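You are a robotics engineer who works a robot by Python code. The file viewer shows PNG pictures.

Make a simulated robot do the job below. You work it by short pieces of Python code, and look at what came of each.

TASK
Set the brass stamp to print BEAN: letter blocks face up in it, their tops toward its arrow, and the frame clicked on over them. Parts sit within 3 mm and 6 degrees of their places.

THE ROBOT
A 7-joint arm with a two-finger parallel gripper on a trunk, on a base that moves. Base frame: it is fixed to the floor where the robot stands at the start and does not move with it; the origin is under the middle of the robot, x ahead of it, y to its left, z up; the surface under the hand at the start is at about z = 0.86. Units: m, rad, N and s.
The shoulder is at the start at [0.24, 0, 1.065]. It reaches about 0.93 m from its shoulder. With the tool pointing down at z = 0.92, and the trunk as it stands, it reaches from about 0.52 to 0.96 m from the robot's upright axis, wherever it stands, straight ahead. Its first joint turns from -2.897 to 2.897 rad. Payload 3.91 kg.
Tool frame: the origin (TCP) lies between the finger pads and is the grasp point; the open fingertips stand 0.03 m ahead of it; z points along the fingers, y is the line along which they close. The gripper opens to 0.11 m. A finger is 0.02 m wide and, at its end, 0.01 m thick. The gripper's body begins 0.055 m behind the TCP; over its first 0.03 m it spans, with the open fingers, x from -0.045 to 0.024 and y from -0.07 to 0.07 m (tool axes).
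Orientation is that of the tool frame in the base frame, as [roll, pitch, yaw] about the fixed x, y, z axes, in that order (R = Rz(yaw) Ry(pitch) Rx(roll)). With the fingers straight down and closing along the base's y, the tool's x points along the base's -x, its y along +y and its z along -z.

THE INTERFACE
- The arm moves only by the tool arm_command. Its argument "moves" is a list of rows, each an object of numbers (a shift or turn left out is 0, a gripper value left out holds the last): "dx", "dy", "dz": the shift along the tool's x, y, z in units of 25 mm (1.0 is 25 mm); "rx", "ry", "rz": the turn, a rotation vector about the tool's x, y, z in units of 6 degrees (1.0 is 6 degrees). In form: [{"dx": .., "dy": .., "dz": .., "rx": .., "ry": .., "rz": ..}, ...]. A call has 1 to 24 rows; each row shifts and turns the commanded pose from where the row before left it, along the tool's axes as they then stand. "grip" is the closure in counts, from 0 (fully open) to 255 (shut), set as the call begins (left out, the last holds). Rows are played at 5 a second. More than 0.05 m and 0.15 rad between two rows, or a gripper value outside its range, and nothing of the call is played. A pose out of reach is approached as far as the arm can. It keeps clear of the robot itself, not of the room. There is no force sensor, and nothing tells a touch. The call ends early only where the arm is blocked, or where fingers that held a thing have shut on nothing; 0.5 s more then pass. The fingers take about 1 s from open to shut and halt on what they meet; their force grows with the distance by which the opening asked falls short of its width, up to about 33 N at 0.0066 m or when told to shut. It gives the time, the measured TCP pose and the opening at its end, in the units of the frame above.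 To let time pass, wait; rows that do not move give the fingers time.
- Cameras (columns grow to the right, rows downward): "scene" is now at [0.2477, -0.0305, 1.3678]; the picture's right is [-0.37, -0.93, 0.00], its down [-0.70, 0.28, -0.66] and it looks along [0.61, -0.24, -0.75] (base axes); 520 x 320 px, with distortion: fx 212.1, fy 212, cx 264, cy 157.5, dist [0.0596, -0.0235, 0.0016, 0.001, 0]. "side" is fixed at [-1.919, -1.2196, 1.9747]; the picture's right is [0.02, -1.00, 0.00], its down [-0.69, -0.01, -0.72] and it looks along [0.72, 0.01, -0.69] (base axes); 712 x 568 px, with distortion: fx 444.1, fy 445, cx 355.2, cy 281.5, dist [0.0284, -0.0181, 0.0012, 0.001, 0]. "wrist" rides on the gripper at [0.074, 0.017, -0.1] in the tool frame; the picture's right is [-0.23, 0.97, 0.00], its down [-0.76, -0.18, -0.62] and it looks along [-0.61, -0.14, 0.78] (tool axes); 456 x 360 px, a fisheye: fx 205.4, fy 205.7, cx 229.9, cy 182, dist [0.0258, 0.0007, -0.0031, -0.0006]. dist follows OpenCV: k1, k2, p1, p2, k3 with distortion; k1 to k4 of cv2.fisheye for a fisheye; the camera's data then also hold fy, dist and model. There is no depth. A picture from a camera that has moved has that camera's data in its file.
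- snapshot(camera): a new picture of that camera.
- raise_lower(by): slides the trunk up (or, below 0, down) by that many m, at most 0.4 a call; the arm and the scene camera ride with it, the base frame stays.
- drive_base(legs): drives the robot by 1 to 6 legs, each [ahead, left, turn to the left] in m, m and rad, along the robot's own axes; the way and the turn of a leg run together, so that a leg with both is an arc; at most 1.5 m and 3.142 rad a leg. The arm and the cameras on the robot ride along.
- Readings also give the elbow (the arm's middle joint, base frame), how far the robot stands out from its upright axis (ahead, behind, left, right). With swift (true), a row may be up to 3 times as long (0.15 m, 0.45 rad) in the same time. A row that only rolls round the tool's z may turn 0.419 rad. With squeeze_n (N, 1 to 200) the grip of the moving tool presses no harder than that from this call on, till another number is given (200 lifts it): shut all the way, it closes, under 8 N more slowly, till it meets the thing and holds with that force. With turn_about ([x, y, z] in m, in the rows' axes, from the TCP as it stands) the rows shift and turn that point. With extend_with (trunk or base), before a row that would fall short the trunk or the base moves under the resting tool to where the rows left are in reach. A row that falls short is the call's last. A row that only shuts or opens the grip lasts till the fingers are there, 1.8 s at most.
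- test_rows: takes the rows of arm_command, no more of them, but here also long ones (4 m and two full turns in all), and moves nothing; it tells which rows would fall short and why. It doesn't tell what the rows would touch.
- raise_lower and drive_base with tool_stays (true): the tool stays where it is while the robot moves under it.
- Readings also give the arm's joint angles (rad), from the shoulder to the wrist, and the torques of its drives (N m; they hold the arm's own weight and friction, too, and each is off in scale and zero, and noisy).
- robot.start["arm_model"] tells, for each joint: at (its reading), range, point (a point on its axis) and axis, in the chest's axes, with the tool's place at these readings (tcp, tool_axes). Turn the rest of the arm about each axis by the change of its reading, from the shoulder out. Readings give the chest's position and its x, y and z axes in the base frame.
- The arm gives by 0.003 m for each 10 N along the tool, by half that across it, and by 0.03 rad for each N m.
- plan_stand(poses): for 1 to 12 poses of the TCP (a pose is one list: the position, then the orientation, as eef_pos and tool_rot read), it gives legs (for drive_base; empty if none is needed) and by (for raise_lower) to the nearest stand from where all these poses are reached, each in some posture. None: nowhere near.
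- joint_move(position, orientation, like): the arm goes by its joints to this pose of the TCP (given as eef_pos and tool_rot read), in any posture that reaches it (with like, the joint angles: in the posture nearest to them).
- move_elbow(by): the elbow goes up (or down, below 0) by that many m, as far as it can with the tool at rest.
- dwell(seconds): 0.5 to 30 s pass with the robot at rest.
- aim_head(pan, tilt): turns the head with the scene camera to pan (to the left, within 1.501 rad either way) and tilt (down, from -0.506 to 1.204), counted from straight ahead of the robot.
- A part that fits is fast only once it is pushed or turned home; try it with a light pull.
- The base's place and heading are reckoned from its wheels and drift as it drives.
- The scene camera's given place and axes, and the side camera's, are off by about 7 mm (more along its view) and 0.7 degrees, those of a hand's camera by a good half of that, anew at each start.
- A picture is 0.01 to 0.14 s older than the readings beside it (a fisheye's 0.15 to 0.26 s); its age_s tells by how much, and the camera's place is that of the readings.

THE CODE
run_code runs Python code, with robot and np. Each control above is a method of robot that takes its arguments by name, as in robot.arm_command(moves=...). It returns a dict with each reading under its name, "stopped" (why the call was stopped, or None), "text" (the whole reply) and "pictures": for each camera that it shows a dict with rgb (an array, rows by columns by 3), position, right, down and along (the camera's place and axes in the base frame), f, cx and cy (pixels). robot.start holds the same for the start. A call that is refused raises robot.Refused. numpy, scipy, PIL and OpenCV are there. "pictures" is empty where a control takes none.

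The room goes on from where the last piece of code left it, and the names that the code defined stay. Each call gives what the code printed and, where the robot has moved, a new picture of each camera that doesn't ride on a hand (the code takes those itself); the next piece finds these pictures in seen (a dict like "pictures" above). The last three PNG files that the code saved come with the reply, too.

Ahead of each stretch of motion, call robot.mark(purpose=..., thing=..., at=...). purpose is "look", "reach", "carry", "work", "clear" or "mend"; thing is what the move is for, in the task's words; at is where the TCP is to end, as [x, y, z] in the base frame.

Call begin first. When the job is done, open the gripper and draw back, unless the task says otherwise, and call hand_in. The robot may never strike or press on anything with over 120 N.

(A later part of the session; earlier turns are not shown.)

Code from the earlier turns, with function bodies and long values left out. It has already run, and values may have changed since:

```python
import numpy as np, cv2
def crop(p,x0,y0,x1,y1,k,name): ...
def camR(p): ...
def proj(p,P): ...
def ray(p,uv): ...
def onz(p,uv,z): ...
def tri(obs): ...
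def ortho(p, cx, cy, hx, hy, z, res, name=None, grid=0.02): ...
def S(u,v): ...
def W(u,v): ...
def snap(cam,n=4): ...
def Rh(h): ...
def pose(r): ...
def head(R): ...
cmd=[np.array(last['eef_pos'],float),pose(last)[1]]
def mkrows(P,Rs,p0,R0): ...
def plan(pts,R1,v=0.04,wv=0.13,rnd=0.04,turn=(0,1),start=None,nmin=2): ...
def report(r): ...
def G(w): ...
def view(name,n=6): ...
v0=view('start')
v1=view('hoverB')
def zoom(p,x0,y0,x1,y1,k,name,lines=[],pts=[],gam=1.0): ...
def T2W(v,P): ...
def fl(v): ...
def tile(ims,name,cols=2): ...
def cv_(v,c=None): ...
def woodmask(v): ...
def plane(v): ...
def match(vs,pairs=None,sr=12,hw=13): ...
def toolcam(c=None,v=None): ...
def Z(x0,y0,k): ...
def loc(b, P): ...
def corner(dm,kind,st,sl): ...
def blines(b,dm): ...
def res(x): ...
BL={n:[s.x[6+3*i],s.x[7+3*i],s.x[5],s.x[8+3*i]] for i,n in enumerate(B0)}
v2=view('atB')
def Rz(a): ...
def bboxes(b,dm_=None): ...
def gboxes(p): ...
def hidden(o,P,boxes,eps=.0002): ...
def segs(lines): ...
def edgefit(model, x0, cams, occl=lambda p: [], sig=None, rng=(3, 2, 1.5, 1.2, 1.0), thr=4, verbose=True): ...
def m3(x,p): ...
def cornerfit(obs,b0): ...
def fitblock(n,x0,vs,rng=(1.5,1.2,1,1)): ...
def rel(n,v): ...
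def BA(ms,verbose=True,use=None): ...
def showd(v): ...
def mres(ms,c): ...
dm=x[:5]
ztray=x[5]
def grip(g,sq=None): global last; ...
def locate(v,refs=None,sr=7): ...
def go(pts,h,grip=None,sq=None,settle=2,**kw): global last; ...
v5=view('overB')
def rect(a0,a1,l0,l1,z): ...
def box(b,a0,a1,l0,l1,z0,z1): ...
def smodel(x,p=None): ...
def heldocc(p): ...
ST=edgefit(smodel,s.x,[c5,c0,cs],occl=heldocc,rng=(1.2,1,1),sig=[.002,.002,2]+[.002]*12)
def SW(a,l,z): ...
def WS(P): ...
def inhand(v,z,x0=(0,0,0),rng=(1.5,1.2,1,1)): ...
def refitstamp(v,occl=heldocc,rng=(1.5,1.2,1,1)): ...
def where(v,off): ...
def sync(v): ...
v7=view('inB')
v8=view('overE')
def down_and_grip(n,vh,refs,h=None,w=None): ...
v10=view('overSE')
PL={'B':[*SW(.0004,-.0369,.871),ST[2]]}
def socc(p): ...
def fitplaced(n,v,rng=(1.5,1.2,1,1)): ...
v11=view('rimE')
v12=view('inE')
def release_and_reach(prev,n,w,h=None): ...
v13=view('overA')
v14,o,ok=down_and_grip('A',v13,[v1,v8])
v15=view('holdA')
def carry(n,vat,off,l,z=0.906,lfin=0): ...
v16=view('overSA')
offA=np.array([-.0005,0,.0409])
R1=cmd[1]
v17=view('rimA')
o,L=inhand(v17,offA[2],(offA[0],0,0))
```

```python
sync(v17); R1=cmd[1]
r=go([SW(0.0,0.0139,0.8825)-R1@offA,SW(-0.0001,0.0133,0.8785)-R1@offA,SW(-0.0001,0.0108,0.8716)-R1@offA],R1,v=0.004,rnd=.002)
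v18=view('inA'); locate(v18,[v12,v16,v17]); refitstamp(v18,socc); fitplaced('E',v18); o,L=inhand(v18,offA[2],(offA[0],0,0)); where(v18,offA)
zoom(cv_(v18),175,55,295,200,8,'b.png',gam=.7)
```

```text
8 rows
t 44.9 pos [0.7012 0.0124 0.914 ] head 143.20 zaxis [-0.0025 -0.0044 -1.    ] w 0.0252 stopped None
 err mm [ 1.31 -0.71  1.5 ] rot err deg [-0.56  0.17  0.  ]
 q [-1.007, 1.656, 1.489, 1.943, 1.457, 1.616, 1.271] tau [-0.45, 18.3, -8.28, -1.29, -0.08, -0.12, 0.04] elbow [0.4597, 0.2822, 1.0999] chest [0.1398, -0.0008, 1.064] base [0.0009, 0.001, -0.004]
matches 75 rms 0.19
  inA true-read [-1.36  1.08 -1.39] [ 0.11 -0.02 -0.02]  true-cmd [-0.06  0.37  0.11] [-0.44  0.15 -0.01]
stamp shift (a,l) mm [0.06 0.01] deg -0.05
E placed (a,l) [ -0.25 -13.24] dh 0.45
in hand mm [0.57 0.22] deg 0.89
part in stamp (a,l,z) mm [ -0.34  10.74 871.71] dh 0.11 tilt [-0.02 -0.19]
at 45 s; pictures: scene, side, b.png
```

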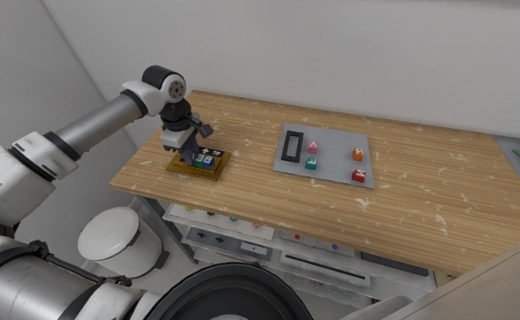

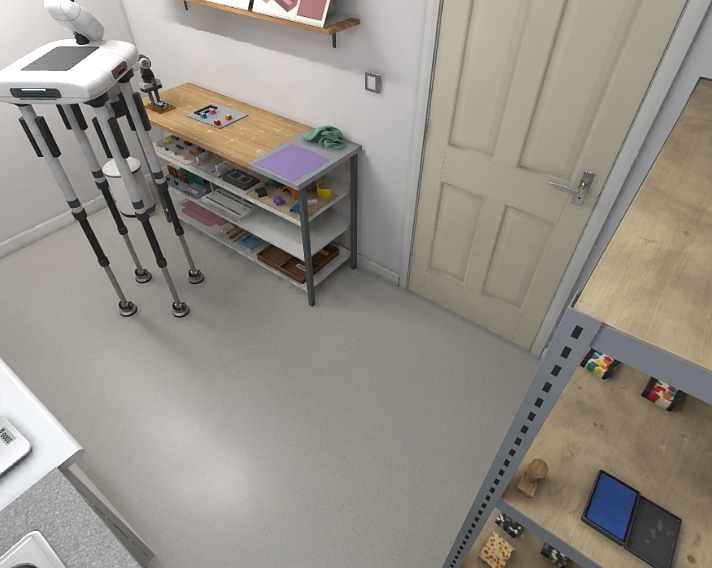

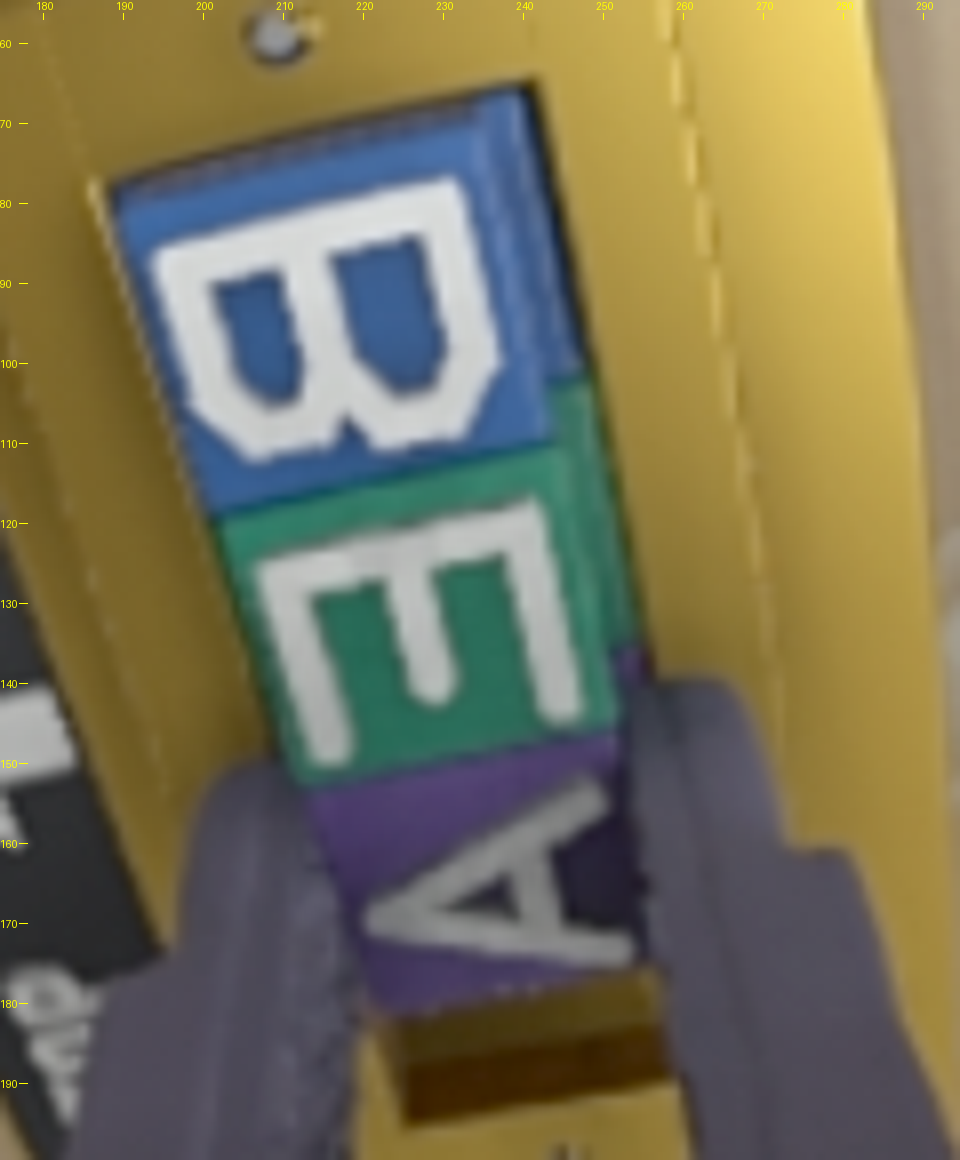

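```python
PL['A']=[*SW(-.0003,.0108,.8715),ST[2]]
sync(v18)
b=BL['N']; rows,_,_=plan([[cmd[0][0],cmd[0][1],.975],[b[0],b[1],.975],[b[0],b[1],.939]],Rh(b[3]+180),rnd=.035,turn=(.1,.92),wv=.145); tx=robot.test_rows(moves=rows)['text']; print(len(rows),tx)
assert 'every row' in tx and len(rows)<=22
release_and_reach('A','N',0.040)
v19=view('overN'); locate(v19,[v1,v2,v8,v13,v15])
fitblock('N',np.array(BL['N'])[[0,1,3]],[v19]); rel('N',v19)
crop(v19,0,0,456,360,3,'a.png')
zoom(cv_(v19),195,100,275,180,14,'b.png',lines=blines(BL['N'],dm),gam=.7)
```

```text
18 every row is in reach
t 45.7 pos [0.7012 0.0124 0.914 ] head 143.20 zaxis [-0.0025 -0.0044 -1.    ] w 0.0399 stopped None
 err mm [ 1.36 -1.08  1.39] rot err deg [-0.11  0.02  0.02]
 q [-1.007, 1.656, 1.489, 1.943, 1.457, 1.616, 1.271] tau [-0.7, 17.89, -7.93, -1.12, 0.0, -0.14, 0.04] elbow [0.4597, 0.2822, 1.0999] chest [0.1398, -0.0008, 1.064] base [0.0009, 0.001, -0.004]
20 rows
t 49.8 pos [ 0.4783 -0.4029  0.9375] head 227.77 zaxis [-0.0011  0.0018 -1.    ] w 0.0399 stopped None
 err mm [ 1.31 -0.28 -1.5 ] rot err deg [ 0.1   0.06 -0.01]
 q [0.065, 1.838, 1.557, 1.904, 1.311, 1.501, -1.225] tau [-1.34, 17.43, -8.19, -2.08, 0.02, -0.17, 0.06] elbow [0.5863, -0.0595, 1.1592] chest [0.1403, 0.0008, 1.0654] base [0.0009, 0.001, -0.004]
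matches 40 rms 0.38
  overN true-read [-0.27  0.21  0.47] [0.14 0.14 0.22]  true-cmd [ 1.03 -0.08 -1.03] [0.24 0.2  0.21]
fit [ 0.47609 -0.40243 49.2468 ] 
  sd [0.00005 0.00005 0.27764] n 137 med 0.23
N in tool mm [-1.25  1.16 68.62] dh 1.25
at 50 s; pictures: scene, side, a.png, b.png
```

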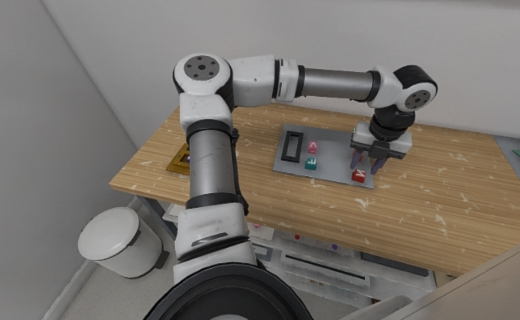

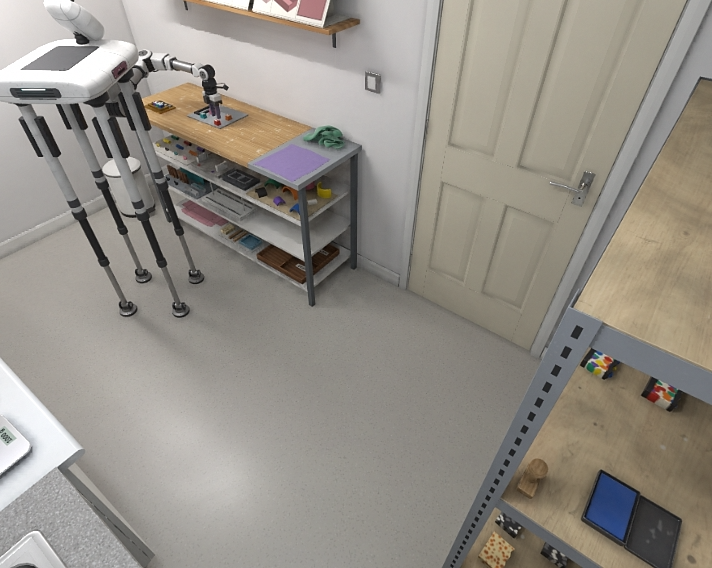

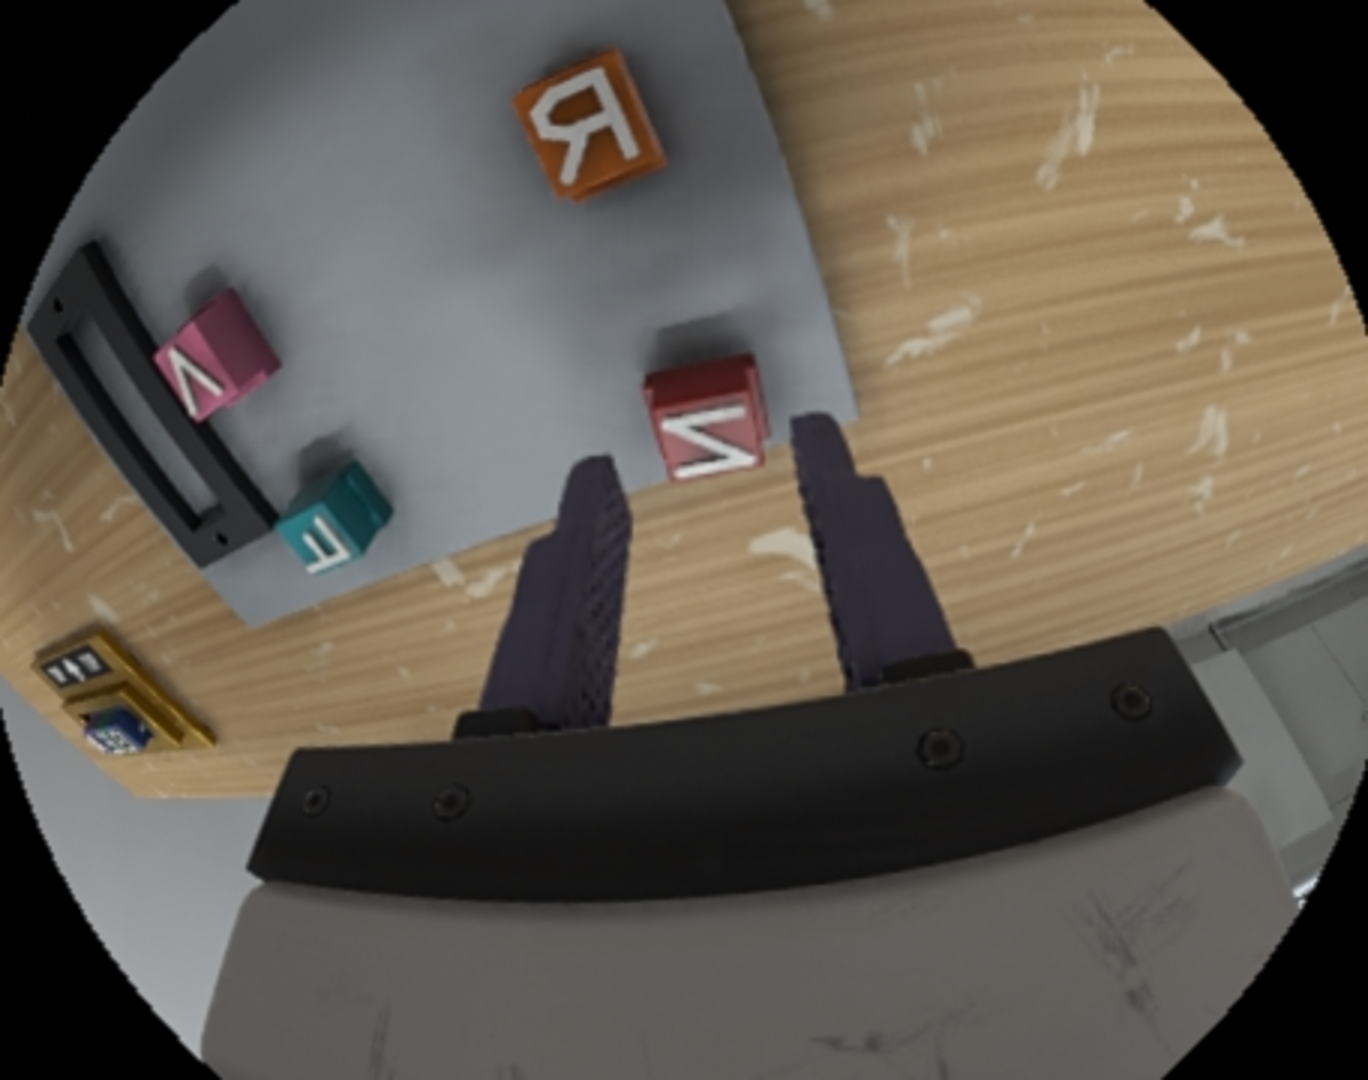

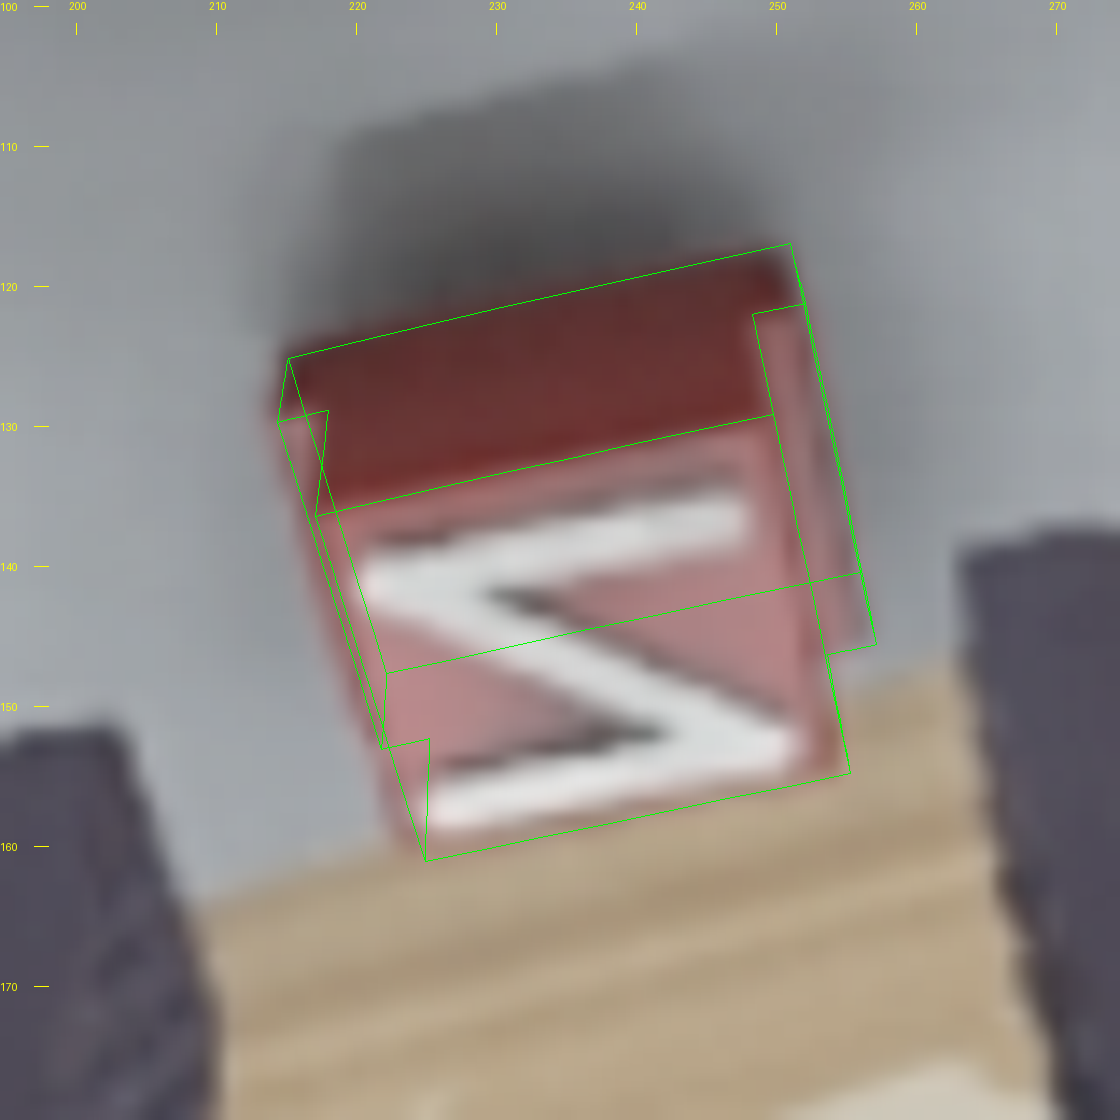

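```python
BL['N']=[0.4765,-0.4020,ztray,47.9]
v20,o,ok=down_and_grip('N',v19,[v1,v13]); print(ok)
v21=view('holdN'); locate(v21,[v1,v13,v19,v20]); fitblock('N',np.array(BL['N'])[[0,1,3]],[v21]); rel('N',v21)
zoom(cv_(v21),175,100,325,215,9,'b.png',lines=blines(BL['N'],dm),gam=.7)
```

```text
5 rows
t 51.0 pos [ 0.4763 -0.4018  0.9073] head 227.89 zaxis [ 0.0039  0.0013 -1.    ] w 0.0399 stopped None
 err mm [-0.2   0.2  -2.05] rot err deg [ 0.08 -0.22 -0.01]
 q [0.07, 1.808, 1.609, 1.929, 1.367, 1.457, -1.248] tau [-0.83, 17.66, -7.75, -1.96, 0.07, -0.22, 0.03] elbow [0.5849, -0.0583, 1.1487] chest [0.1403, 0.0008, 1.0654] base [0.0009, 0.001, -0.004]
matches 43 rms 0.42
  atN true-read [ 0.77 -0.28  2.1 ] [-0.   -0.07  0.1 ]  true-cmd [ 0.57 -0.08  0.05] [ 0.07 -0.29  0.08]
fit [ 0.47653 -0.40192 49.16284] 
  sd [0.00005 0.00005 0.2653 ] n 160 med 0.36
N in tool mm [-0.63  0.42 40.05] dh 1.18
side colour [  1 170  66]
t 52.2 pos [ 0.4764 -0.4018  0.9073] head 227.89 zaxis [ 0.0039  0.0013 -1.    ] w 0.0249 stopped None
 err mm [-0.1   0.2  -2.05] rot err deg [ 0.08 -0.22 -0.01]
 q [0.07, 1.808, 1.609, 1.929, 1.367, 1.457, -1.246] tau [-0.8, 18.33, -7.82, -2.04, 0.07, -0.21, 0.01] elbow [0.5869, -0.0589, 1.1489] chest [0.1403, 0.0008, 1.0654] base [0.0009, 0.001, -0.004]
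True
matches 66 rms 0.32
  holdN true-read [ 0.59 -0.08  0.63] [-0.01 -0.07  0.09]  true-cmd [ 0.49  0.12 -1.42] [ 0.06 -0.29  0.08]
fit [ 0.47712 -0.40145 46.78575] 
  sd [0.00008 0.0001  0.42239] n 81 med 0.22
N in tool mm [-0.31 -0.24 38.58] dh -1.2
at 52 s; pictures: scene, side, a.png, b.png
```

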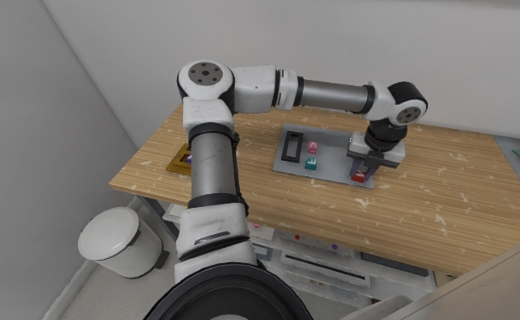

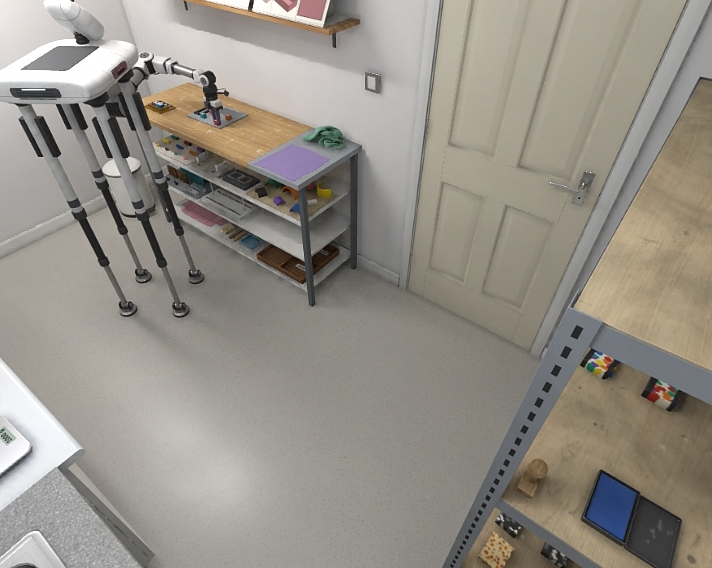

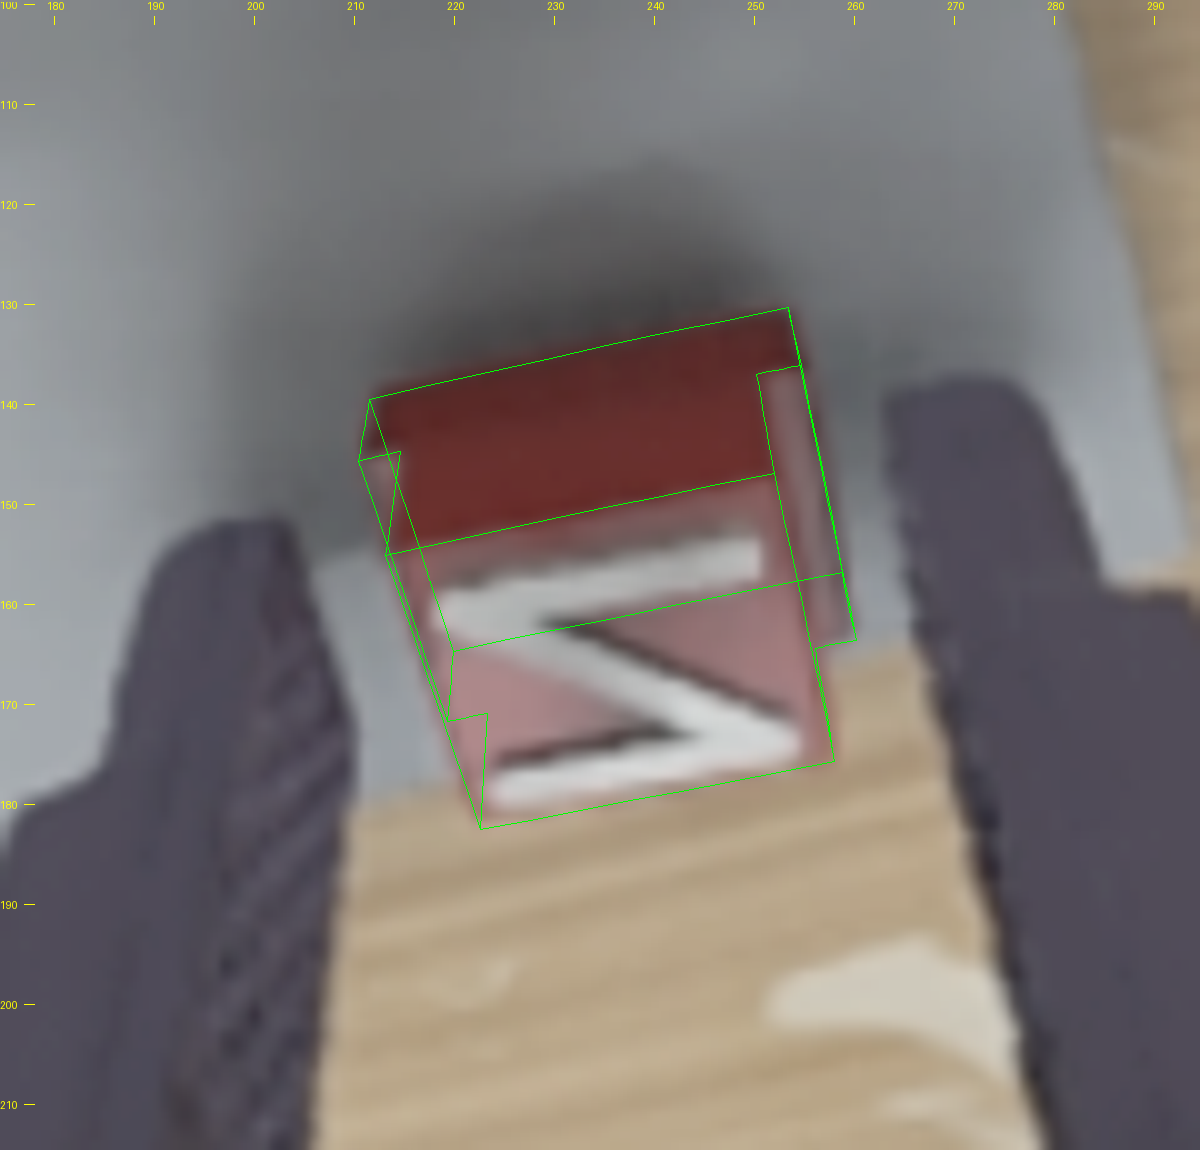

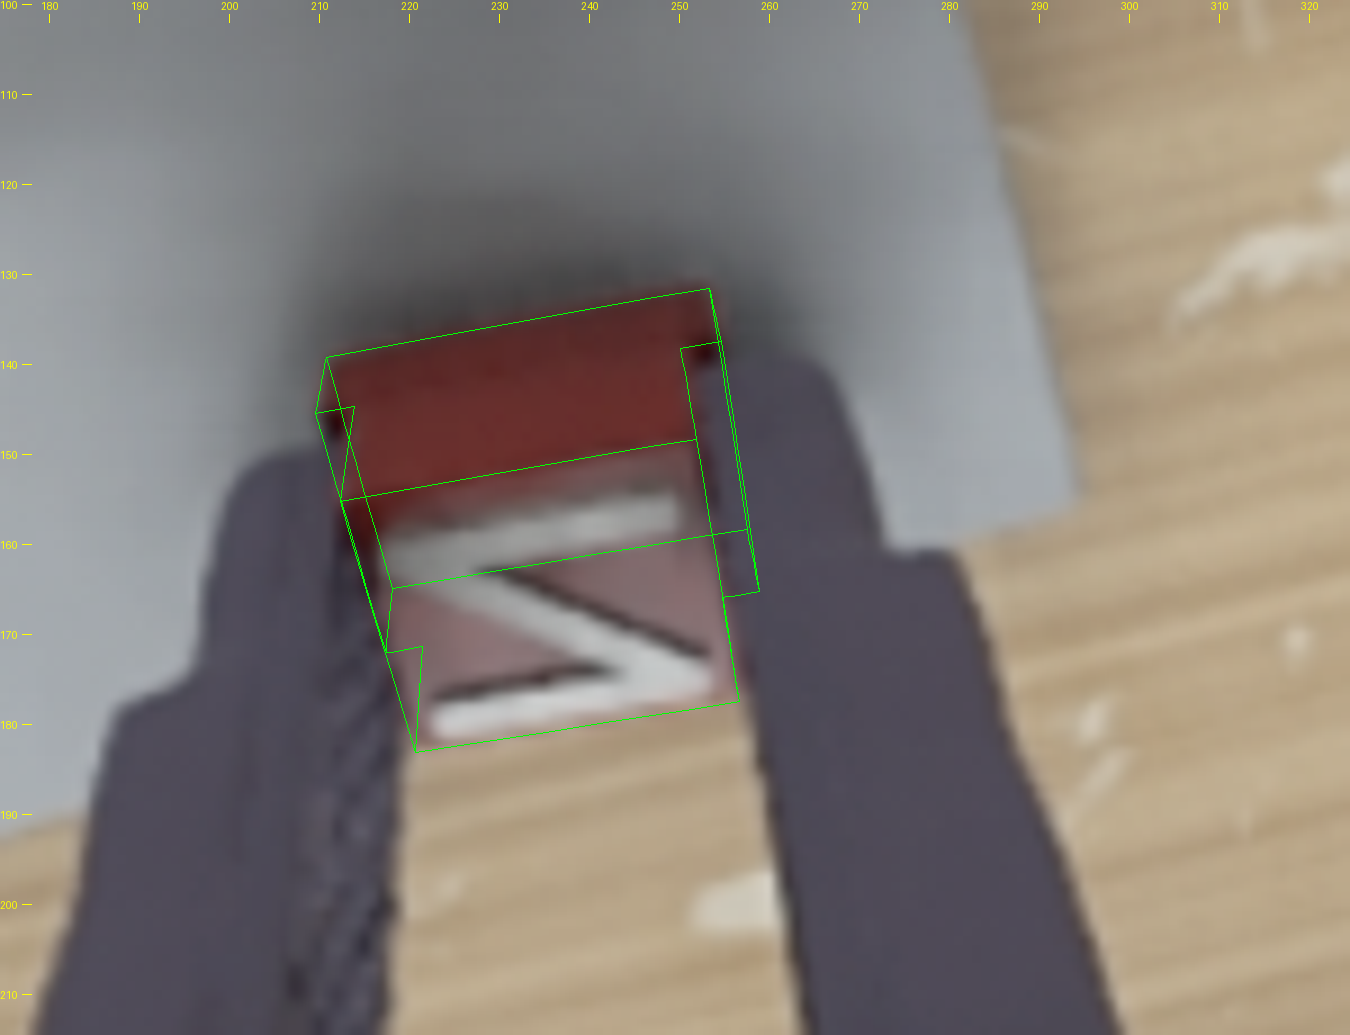

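```python
offN=np.array([-.0003,0,.0386])
carry('N',v21,offN,0.0385,lfin=.0358)
v22=view('overSN'); locate(v22,[v10,v16,v17])
refitstamp(v22,socc); [fitplaced(n,v22) for n in 'BEA']; o,L=inhand(v22,offN[2],(offN[0],0,0)); where(v22,offN)
zoom(cv_(v22),165,20,295,200,7,'a.png',lines=smodel(ST)[0][:1]+L+blines(PL['A'],dm),gam=.7)
zoom(cv_(v22),180,45,275,155,11,'b.png',gam=.7)
```

```text
21 rows
t 56.6 pos [0.7182 0.0347 0.9433] head 143.03 zaxis [-0.0065 -0.0026 -1.    ] w 0.0249 stopped None
 err mm [ 1.39 -0.83 -1.3 ] rot err deg [-0.15  0.37 -0.04]
 q [-1.007, 1.689, 1.445, 1.857, 1.417, 1.662, 1.354] tau [-0.82, 18.17, -7.45, -1.63, 0.14, -0.22, 0.08] elbow [0.4599, 0.2797, 1.1121] chest [0.1403, 0.0008, 1.0657] base [0.0009, 0.001, -0.004]
matches 75 rms 0.21
  overSN true-read [-0.46 -0.93 -0.11] [ 0.11 -0.07 -0.07]  true-cmd [ 0.92 -1.76 -1.41] [-0.04  0.31 -0.11]
stamp shift (a,l) mm [-0.15 -0.18] deg 0.02
B placed (a,l) [  0.51 -37.19] dh 0.25
E placed (a,l) [ -0.08 -13.01] dh 0.23
A placed (a,l) [-0.2  11.22] dh 0.44
in hand mm [0.01 0.27] deg 0.01
part in stamp (a,l,z) mm [  1.81  37.68 904.59] dh -0.13 tilt [-0.22 -0.21]
at 57 s; pictures: scene, side, a.png, b.png
```

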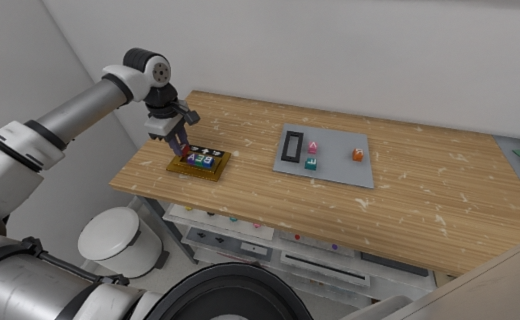

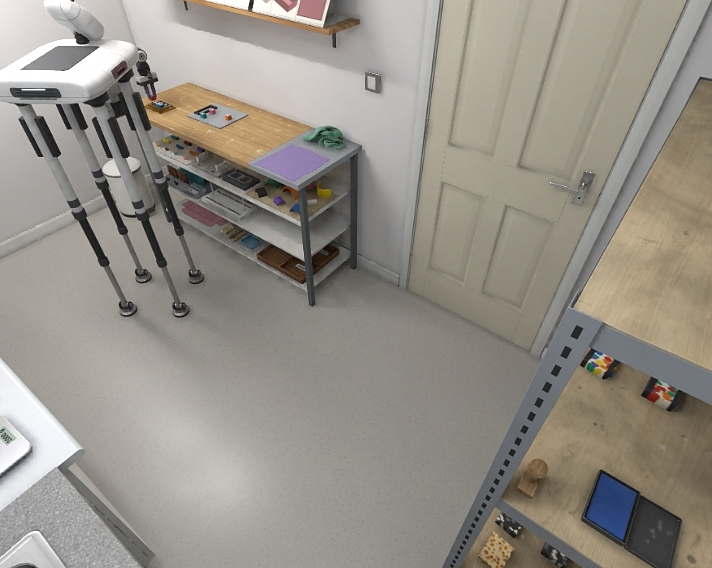

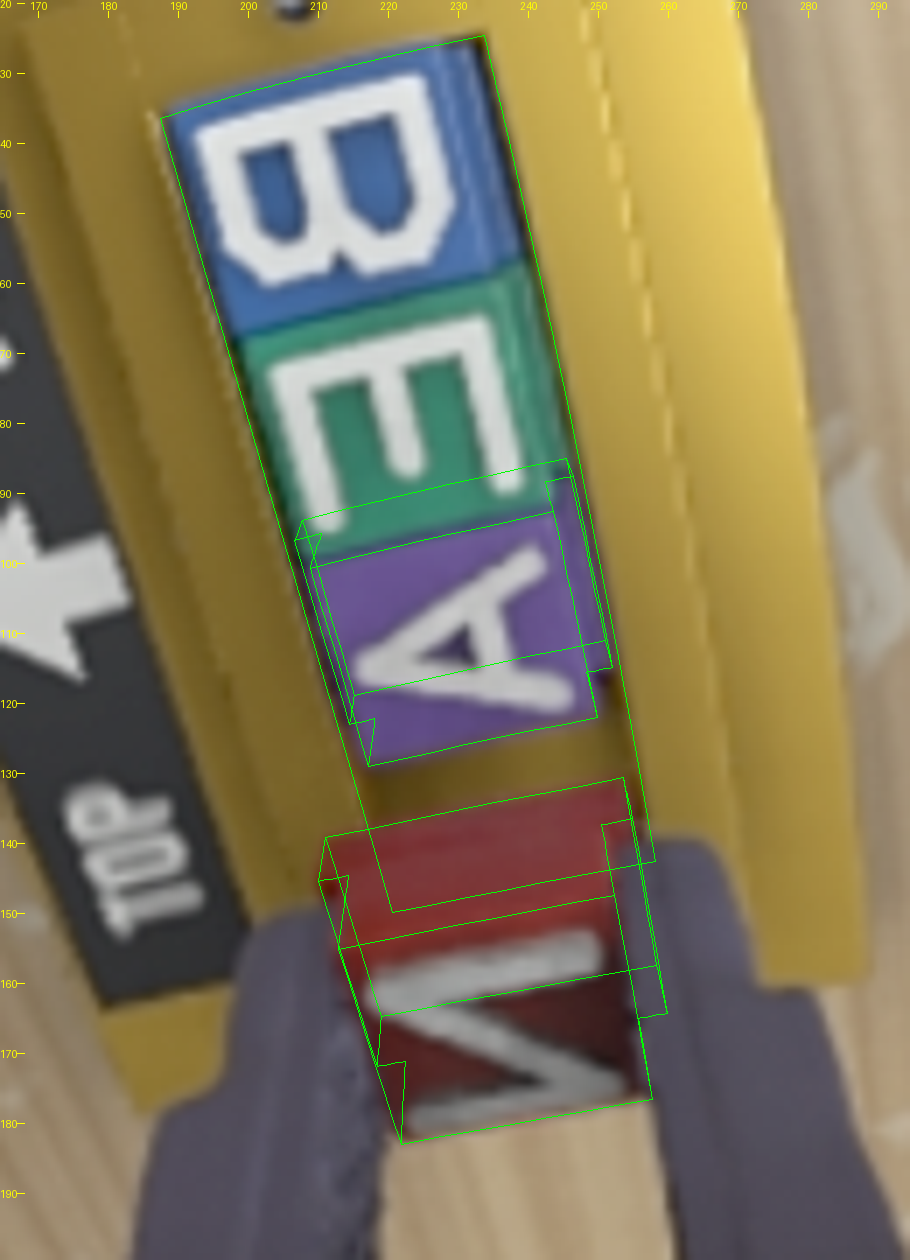

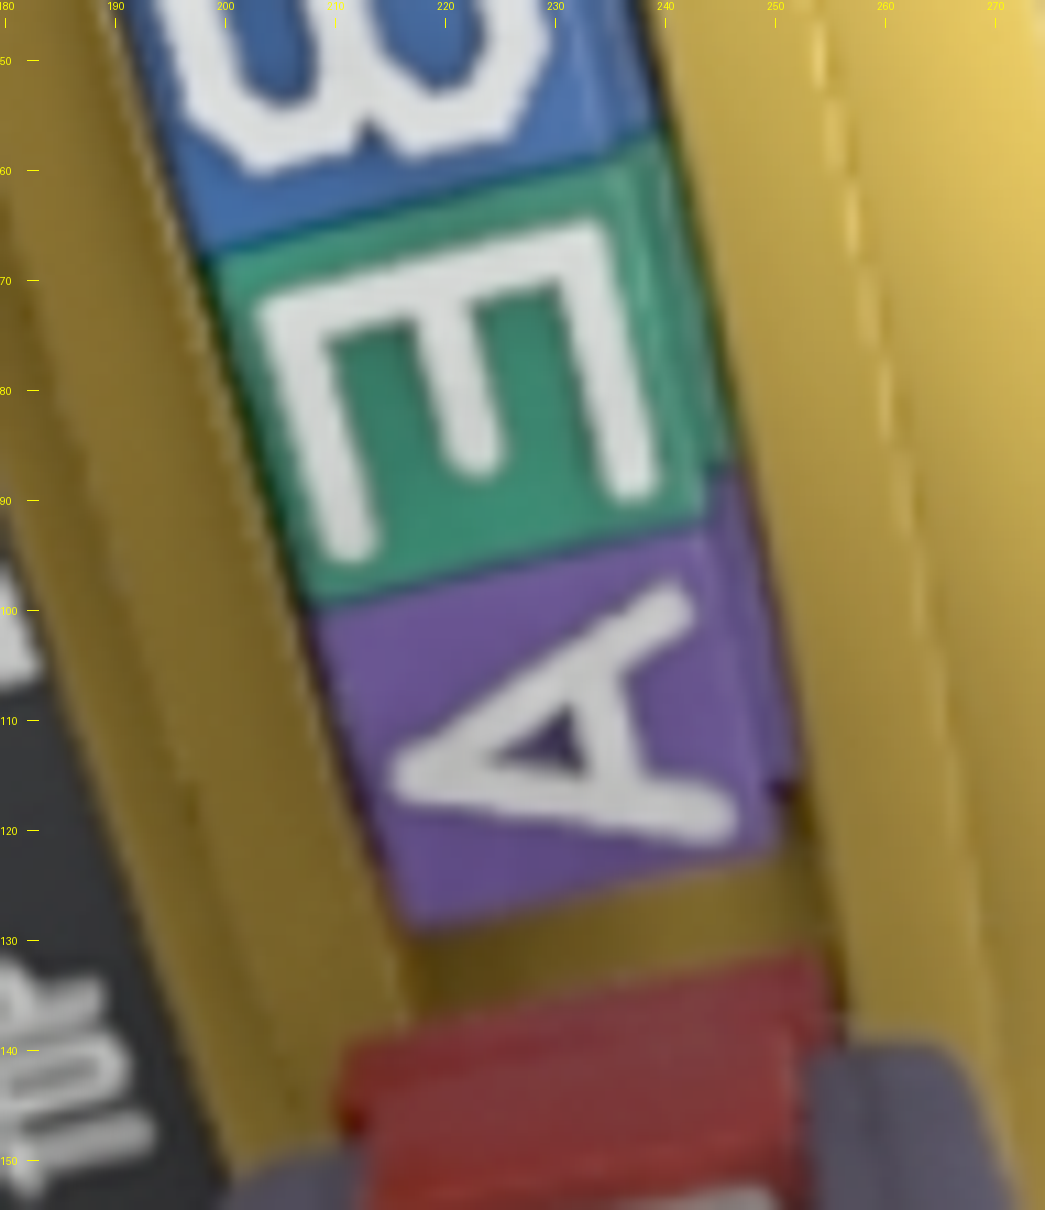

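```python
offN=np.array([-.0001,0,.0386])
sync(v22); R1=Rz(0.13)@cmd[1]
r=go([SW(0.0002,0.0376,0.8925)-R1@offN,SW(0.0002,0.0361,0.8850)-R1@offN],R1,v=0.006,rnd=.003)
v23=view('rimN'); locate(v23,[v16,v17,v22]); refitstamp(v23,socc); [fitplaced(n,v23) for n in 'EA']; where(v23,offN)
zoom(cv_(v23),185,85,275,190,12,'b.png',gam=.7)
```

```text
8 rows
t 58.3 pos [0.7157 0.0347 0.9239] head 143.03 zaxis [-0.0065 -0.0026 -1.    ] w 0.0249 stopped None
 err mm [0.08 1.07 0.3 ] rot err deg [-0.11  0.07 -0.06]
 q [-1.016, 1.665, 1.477, 1.874, 1.447, 1.635, 1.349] tau [-0.85, 18.47, -7.99, -1.53, -0.05, -0.1, -0.02] elbow [0.4623, 0.2847, 1.1028] chest [0.1403, 0.0008, 1.0657] base [0.0009, 0.001, -0.004]
matches 75 rms 0.20
  rimN true-read [-0.27 -0.1  -0.58] [ 0.13 -0.06 -0.04]  true-cmd [-0.19  0.97 -0.28] [ 0.02  0.01 -0.1 ]
stamp shift (a,l) mm [ 0.08 -0.43] deg 0.16
E placed (a,l) [ -0.12 -12.62] dh 0.26
A placed (a,l) [-0.19 11.5 ] dh 0.17
part in stamp (a,l,z) mm [ -0.52  37.2  884.72] dh -0.26 tilt [-0.24 -0.2 ]
at 58 s; pictures: scene, side, b.png
```

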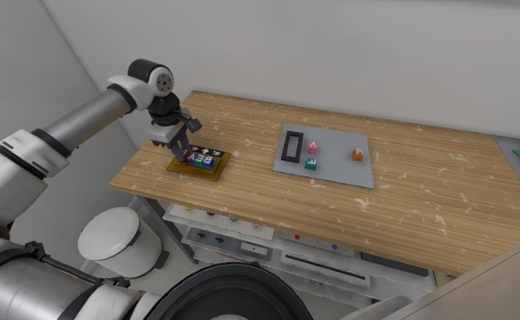

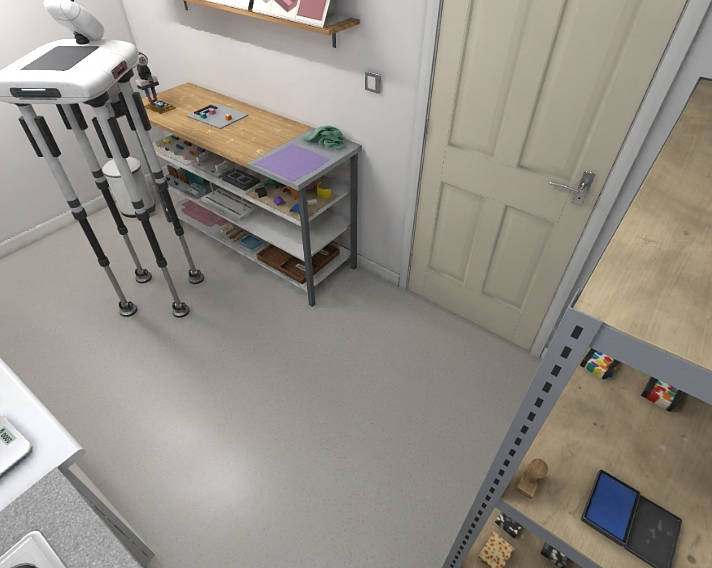

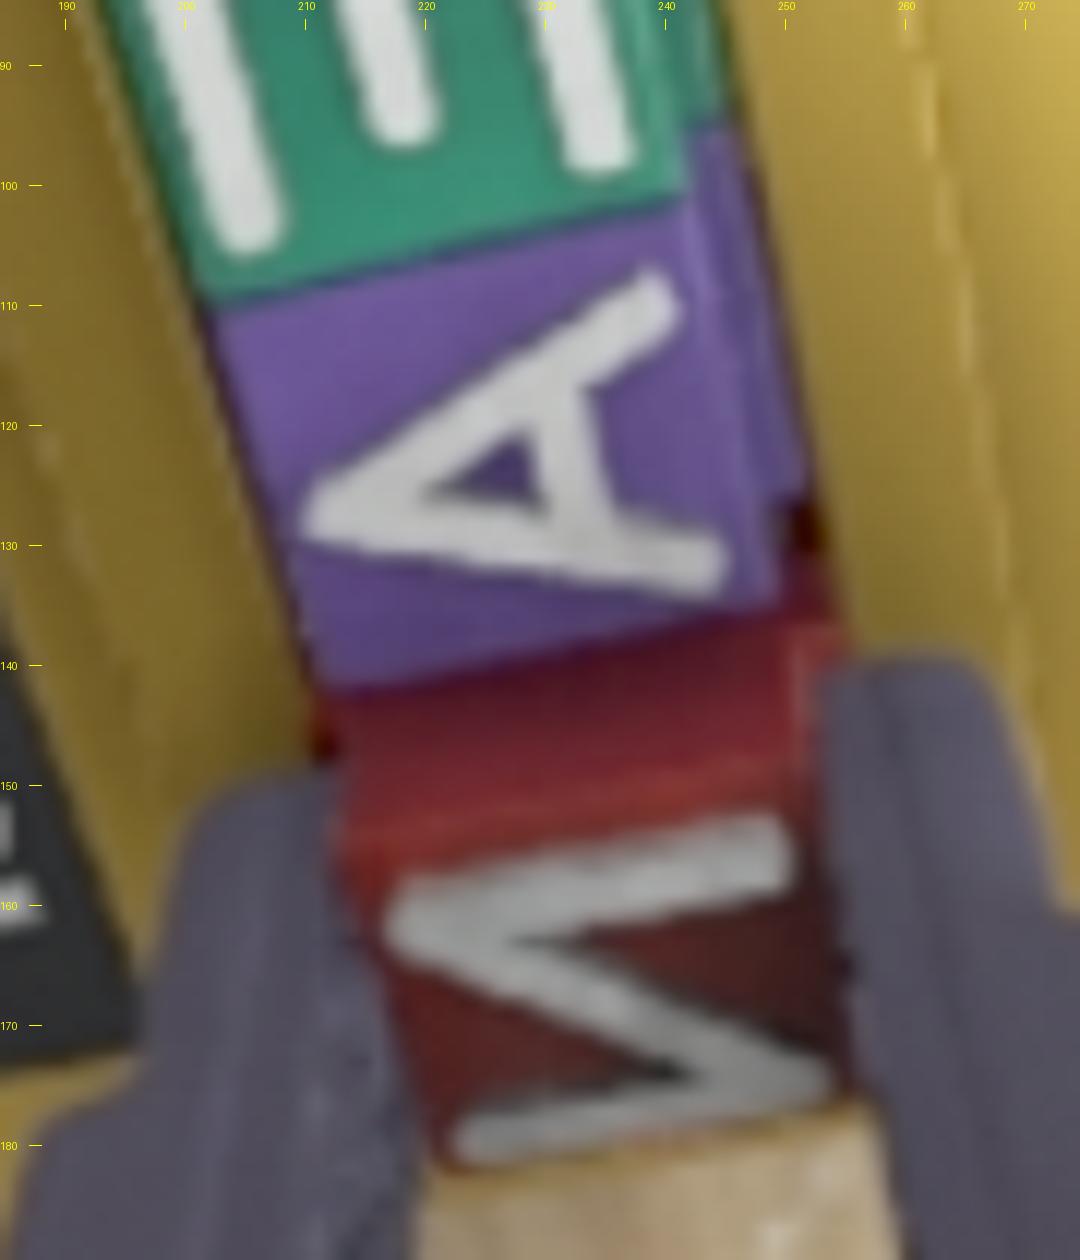

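```python
sync(v23); R1=cmd[1]
r=go([SW(-0.0001,0.0359,0.8828)-R1@offN,SW(-0.0001,0.0359,0.8718)-R1@offN],R1,v=0.003,rnd=.001)
v24=view('inN'); locate(v24,[v18,v22,v23]); [fitplaced(n,v24) for n in 'EA']; where(v24,offN)
zoom(cv_(v24),175,55,295,200,8,'b.png',gam=.7)
ps3=snap('scene',8); zoom(ps3,160,138,238,188,14,'c.png',gam=.7)
```

```text
10 rows
t 60.4 pos [0.7167 0.0321 0.9123] head 143.03 zaxis [-0.0071 -0.0034 -1.    ] w 0.0249 stopped None
 err mm [ 1.72 -1.21  1.9 ] rot err deg [-0.18  0.09  0.04]
 q [-1.014, 1.651, 1.496, 1.881, 1.466, 1.62, 1.344] tau [-0.98, 18.84, -8.23, -0.86, -0.04, -0.14, -0.05] elbow [0.4617, 0.2863, 1.0983] chest [0.1403, 0.0008, 1.0657] base [0.0009, 0.001, -0.004]
matches 75 rms 0.23
  inN true-read [-1.49  0.57 -0.88] [ 0.16 -0.09 -0.05]  true-cmd [ 0.23 -0.64  1.02] [-0.02  0.   -0.01]
E placed (a,l) [ -0.1  -12.63] dh 0.10
A placed (a,l) [ 0.02 11.43] dh -0.11
part in stamp (a,l,z) mm [  0.47  35.52 872.82] dh -0.27 tilt [-0.23 -0.22]
at 60 s; pictures: scene, side, b.png, c.png
```

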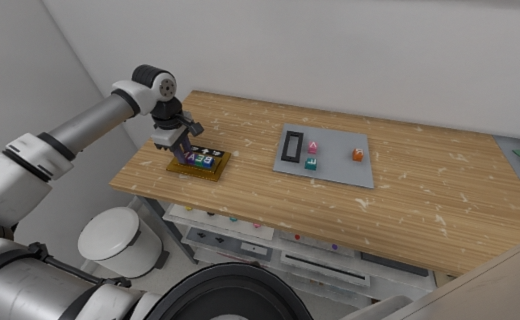

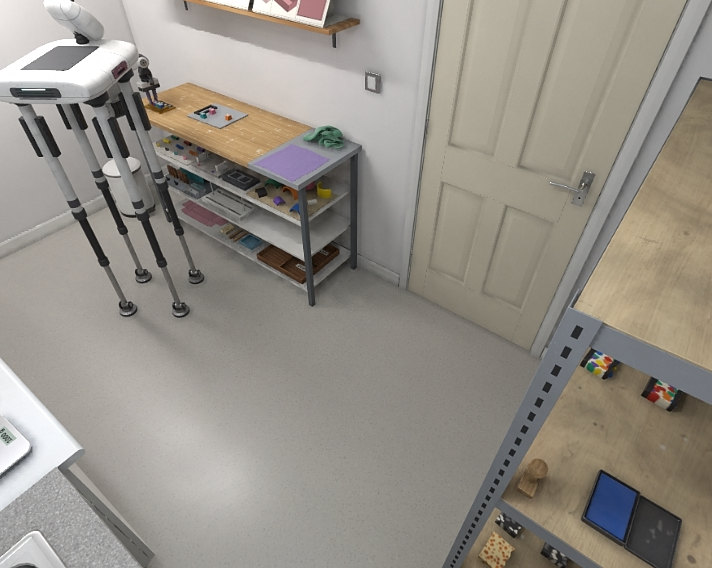

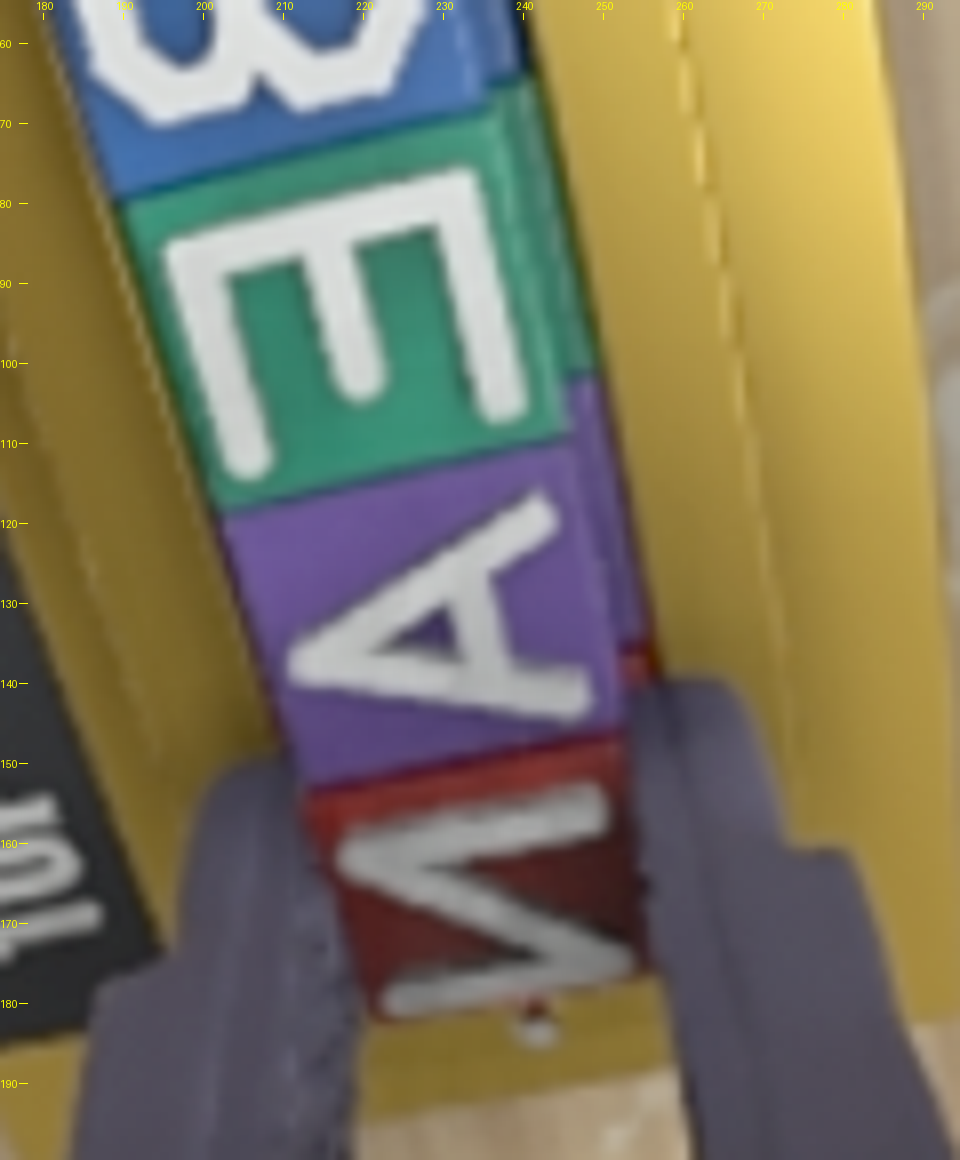

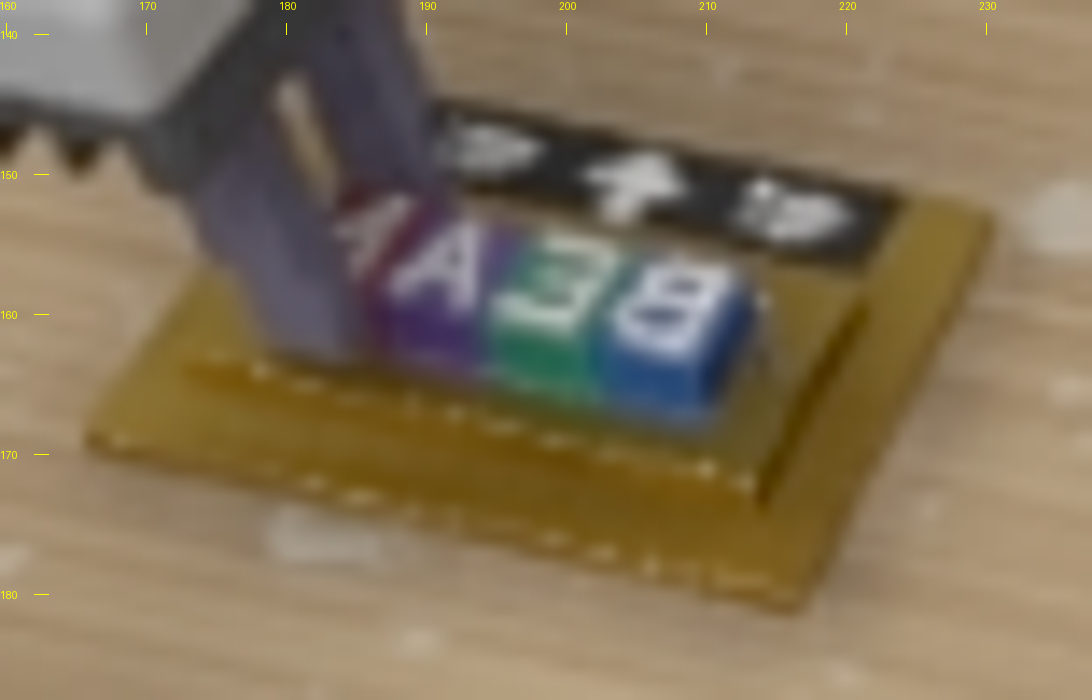

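```python
def fmodel(x,p=None):
    cx,cy,h,zt,zb,ow,ol,iw,il=x; b=[cx,cy,0,h]
    L=[rect(-ow,ow,-ol,ol,zt),rect(-iw,iw,-il,il,zt),rect(-ow,ow,-ol,ol,zb),rect(-iw,iw,-il,il,zb)]
    B=[box(b,iw,ow,-ol,ol,zb,zt),box(b,-iw,-ow,-ol,ol,zb,zt),box(b,-ow,ow,il,ol,zb,zt),box(b,-ow,ow,-il,-ol,zb,zt)]
    return [loc(b,l) for l in L],B
c13=cv_(v13)
P=onz(c13,[W(*q) for q in [(130,208),(258,168),(350,540),(236,535)]],0.879); print(P,P.mean(0))
d=(P[1]+P[0]-P[2]-P[3])/2; hl=np.degrees(np.arctan2(d[1],d[0])); print(hl,np.linalg.norm(d),np.linalg.norm(P[0]-P[1]))
Q=onz(c13,[W(*q) for q in [(165,243),(231,226),(304,505),(246,506)]],0.879); print(np.linalg.norm(np.diff(Q,axis=0),axis=1))
FR=edgefit(fmodel,np.r_[P.mean(0)[:2],hl+90,.879,ztray,np.linalg.norm(P[0]-P[1])/2,np.linalg.norm(d)/2,.014,.049],[c13,cv_(v19),cv_(v0),cv_(v8)],rng=(2.5,2,1.5,1,1),sig=[.005,.005,3]+[.003]*6)
tile([zoom(c13,30,40,140,195,6,None,lines=fmodel(FR)[0],gam=.5),zoom(cv_(v19),0,60,110,215,6,None,lines=fmodel(FR)[0],gam=.5)],'a.png')
tile([zoom(c13,30,40,140,195,6,None,gam=.5),zoom(cv_(v19),0,60,110,215,6,None,gam=.5)],'b.png')
H=onz(c13,[W(190,210),W(283,522)],FR[3]); print('holes',(H-[FR[0],FR[1],0])@Rz(FR[2]))
# pins
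print('pin R top',[WS(tri([(cv_(v7),(229.2,133)),(cv_(v12),(219.7,97.2)),(cv_(v16),(210.6,53.4)),(cv_(v18),(208.7,59.1))])[0])])
print('pin L top',[WS(tri([(cv_(v10),(249,197.7)),(cv_(v17),(246.3,190.7)),(cv_(v24),(241.6,183.3)),(cv_(v0),(287,171.3))])[0])])
```

```text
[[ 0.7197  -0.30376  0.879  ]
 [ 0.68968 -0.34905  0.879  ]
 [ 0.58481 -0.27779  0.879  ]
 [ 0.61532 -0.23292  0.879  ]] [ 0.65238 -0.29088  0.879  ]
-34.1802299858258 0.1264694475879348 0.05433821264824838
[0.02842 0.09723 0.02775]
fit [ 0.65305 -0.28908 56.03734  0.87764  0.86989  0.02764  0.06439  0.01397  0.04929] 
  sd [0.00004 0.00005 0.0301  0.00005 0.00005 0.00003 0.00005 0.00003 0.00008] n 1211 med 0.1
holes [[ 0.00003 -0.05699  0.87764]
 [-0.00021  0.05675  0.87764]]
pin R top [array([ 0.00023, -0.05694,  0.88789])]
pin L top [array([0.00015, 0.05714, 0.88765])]
at 60 s; pictures: a.png, b.png
```

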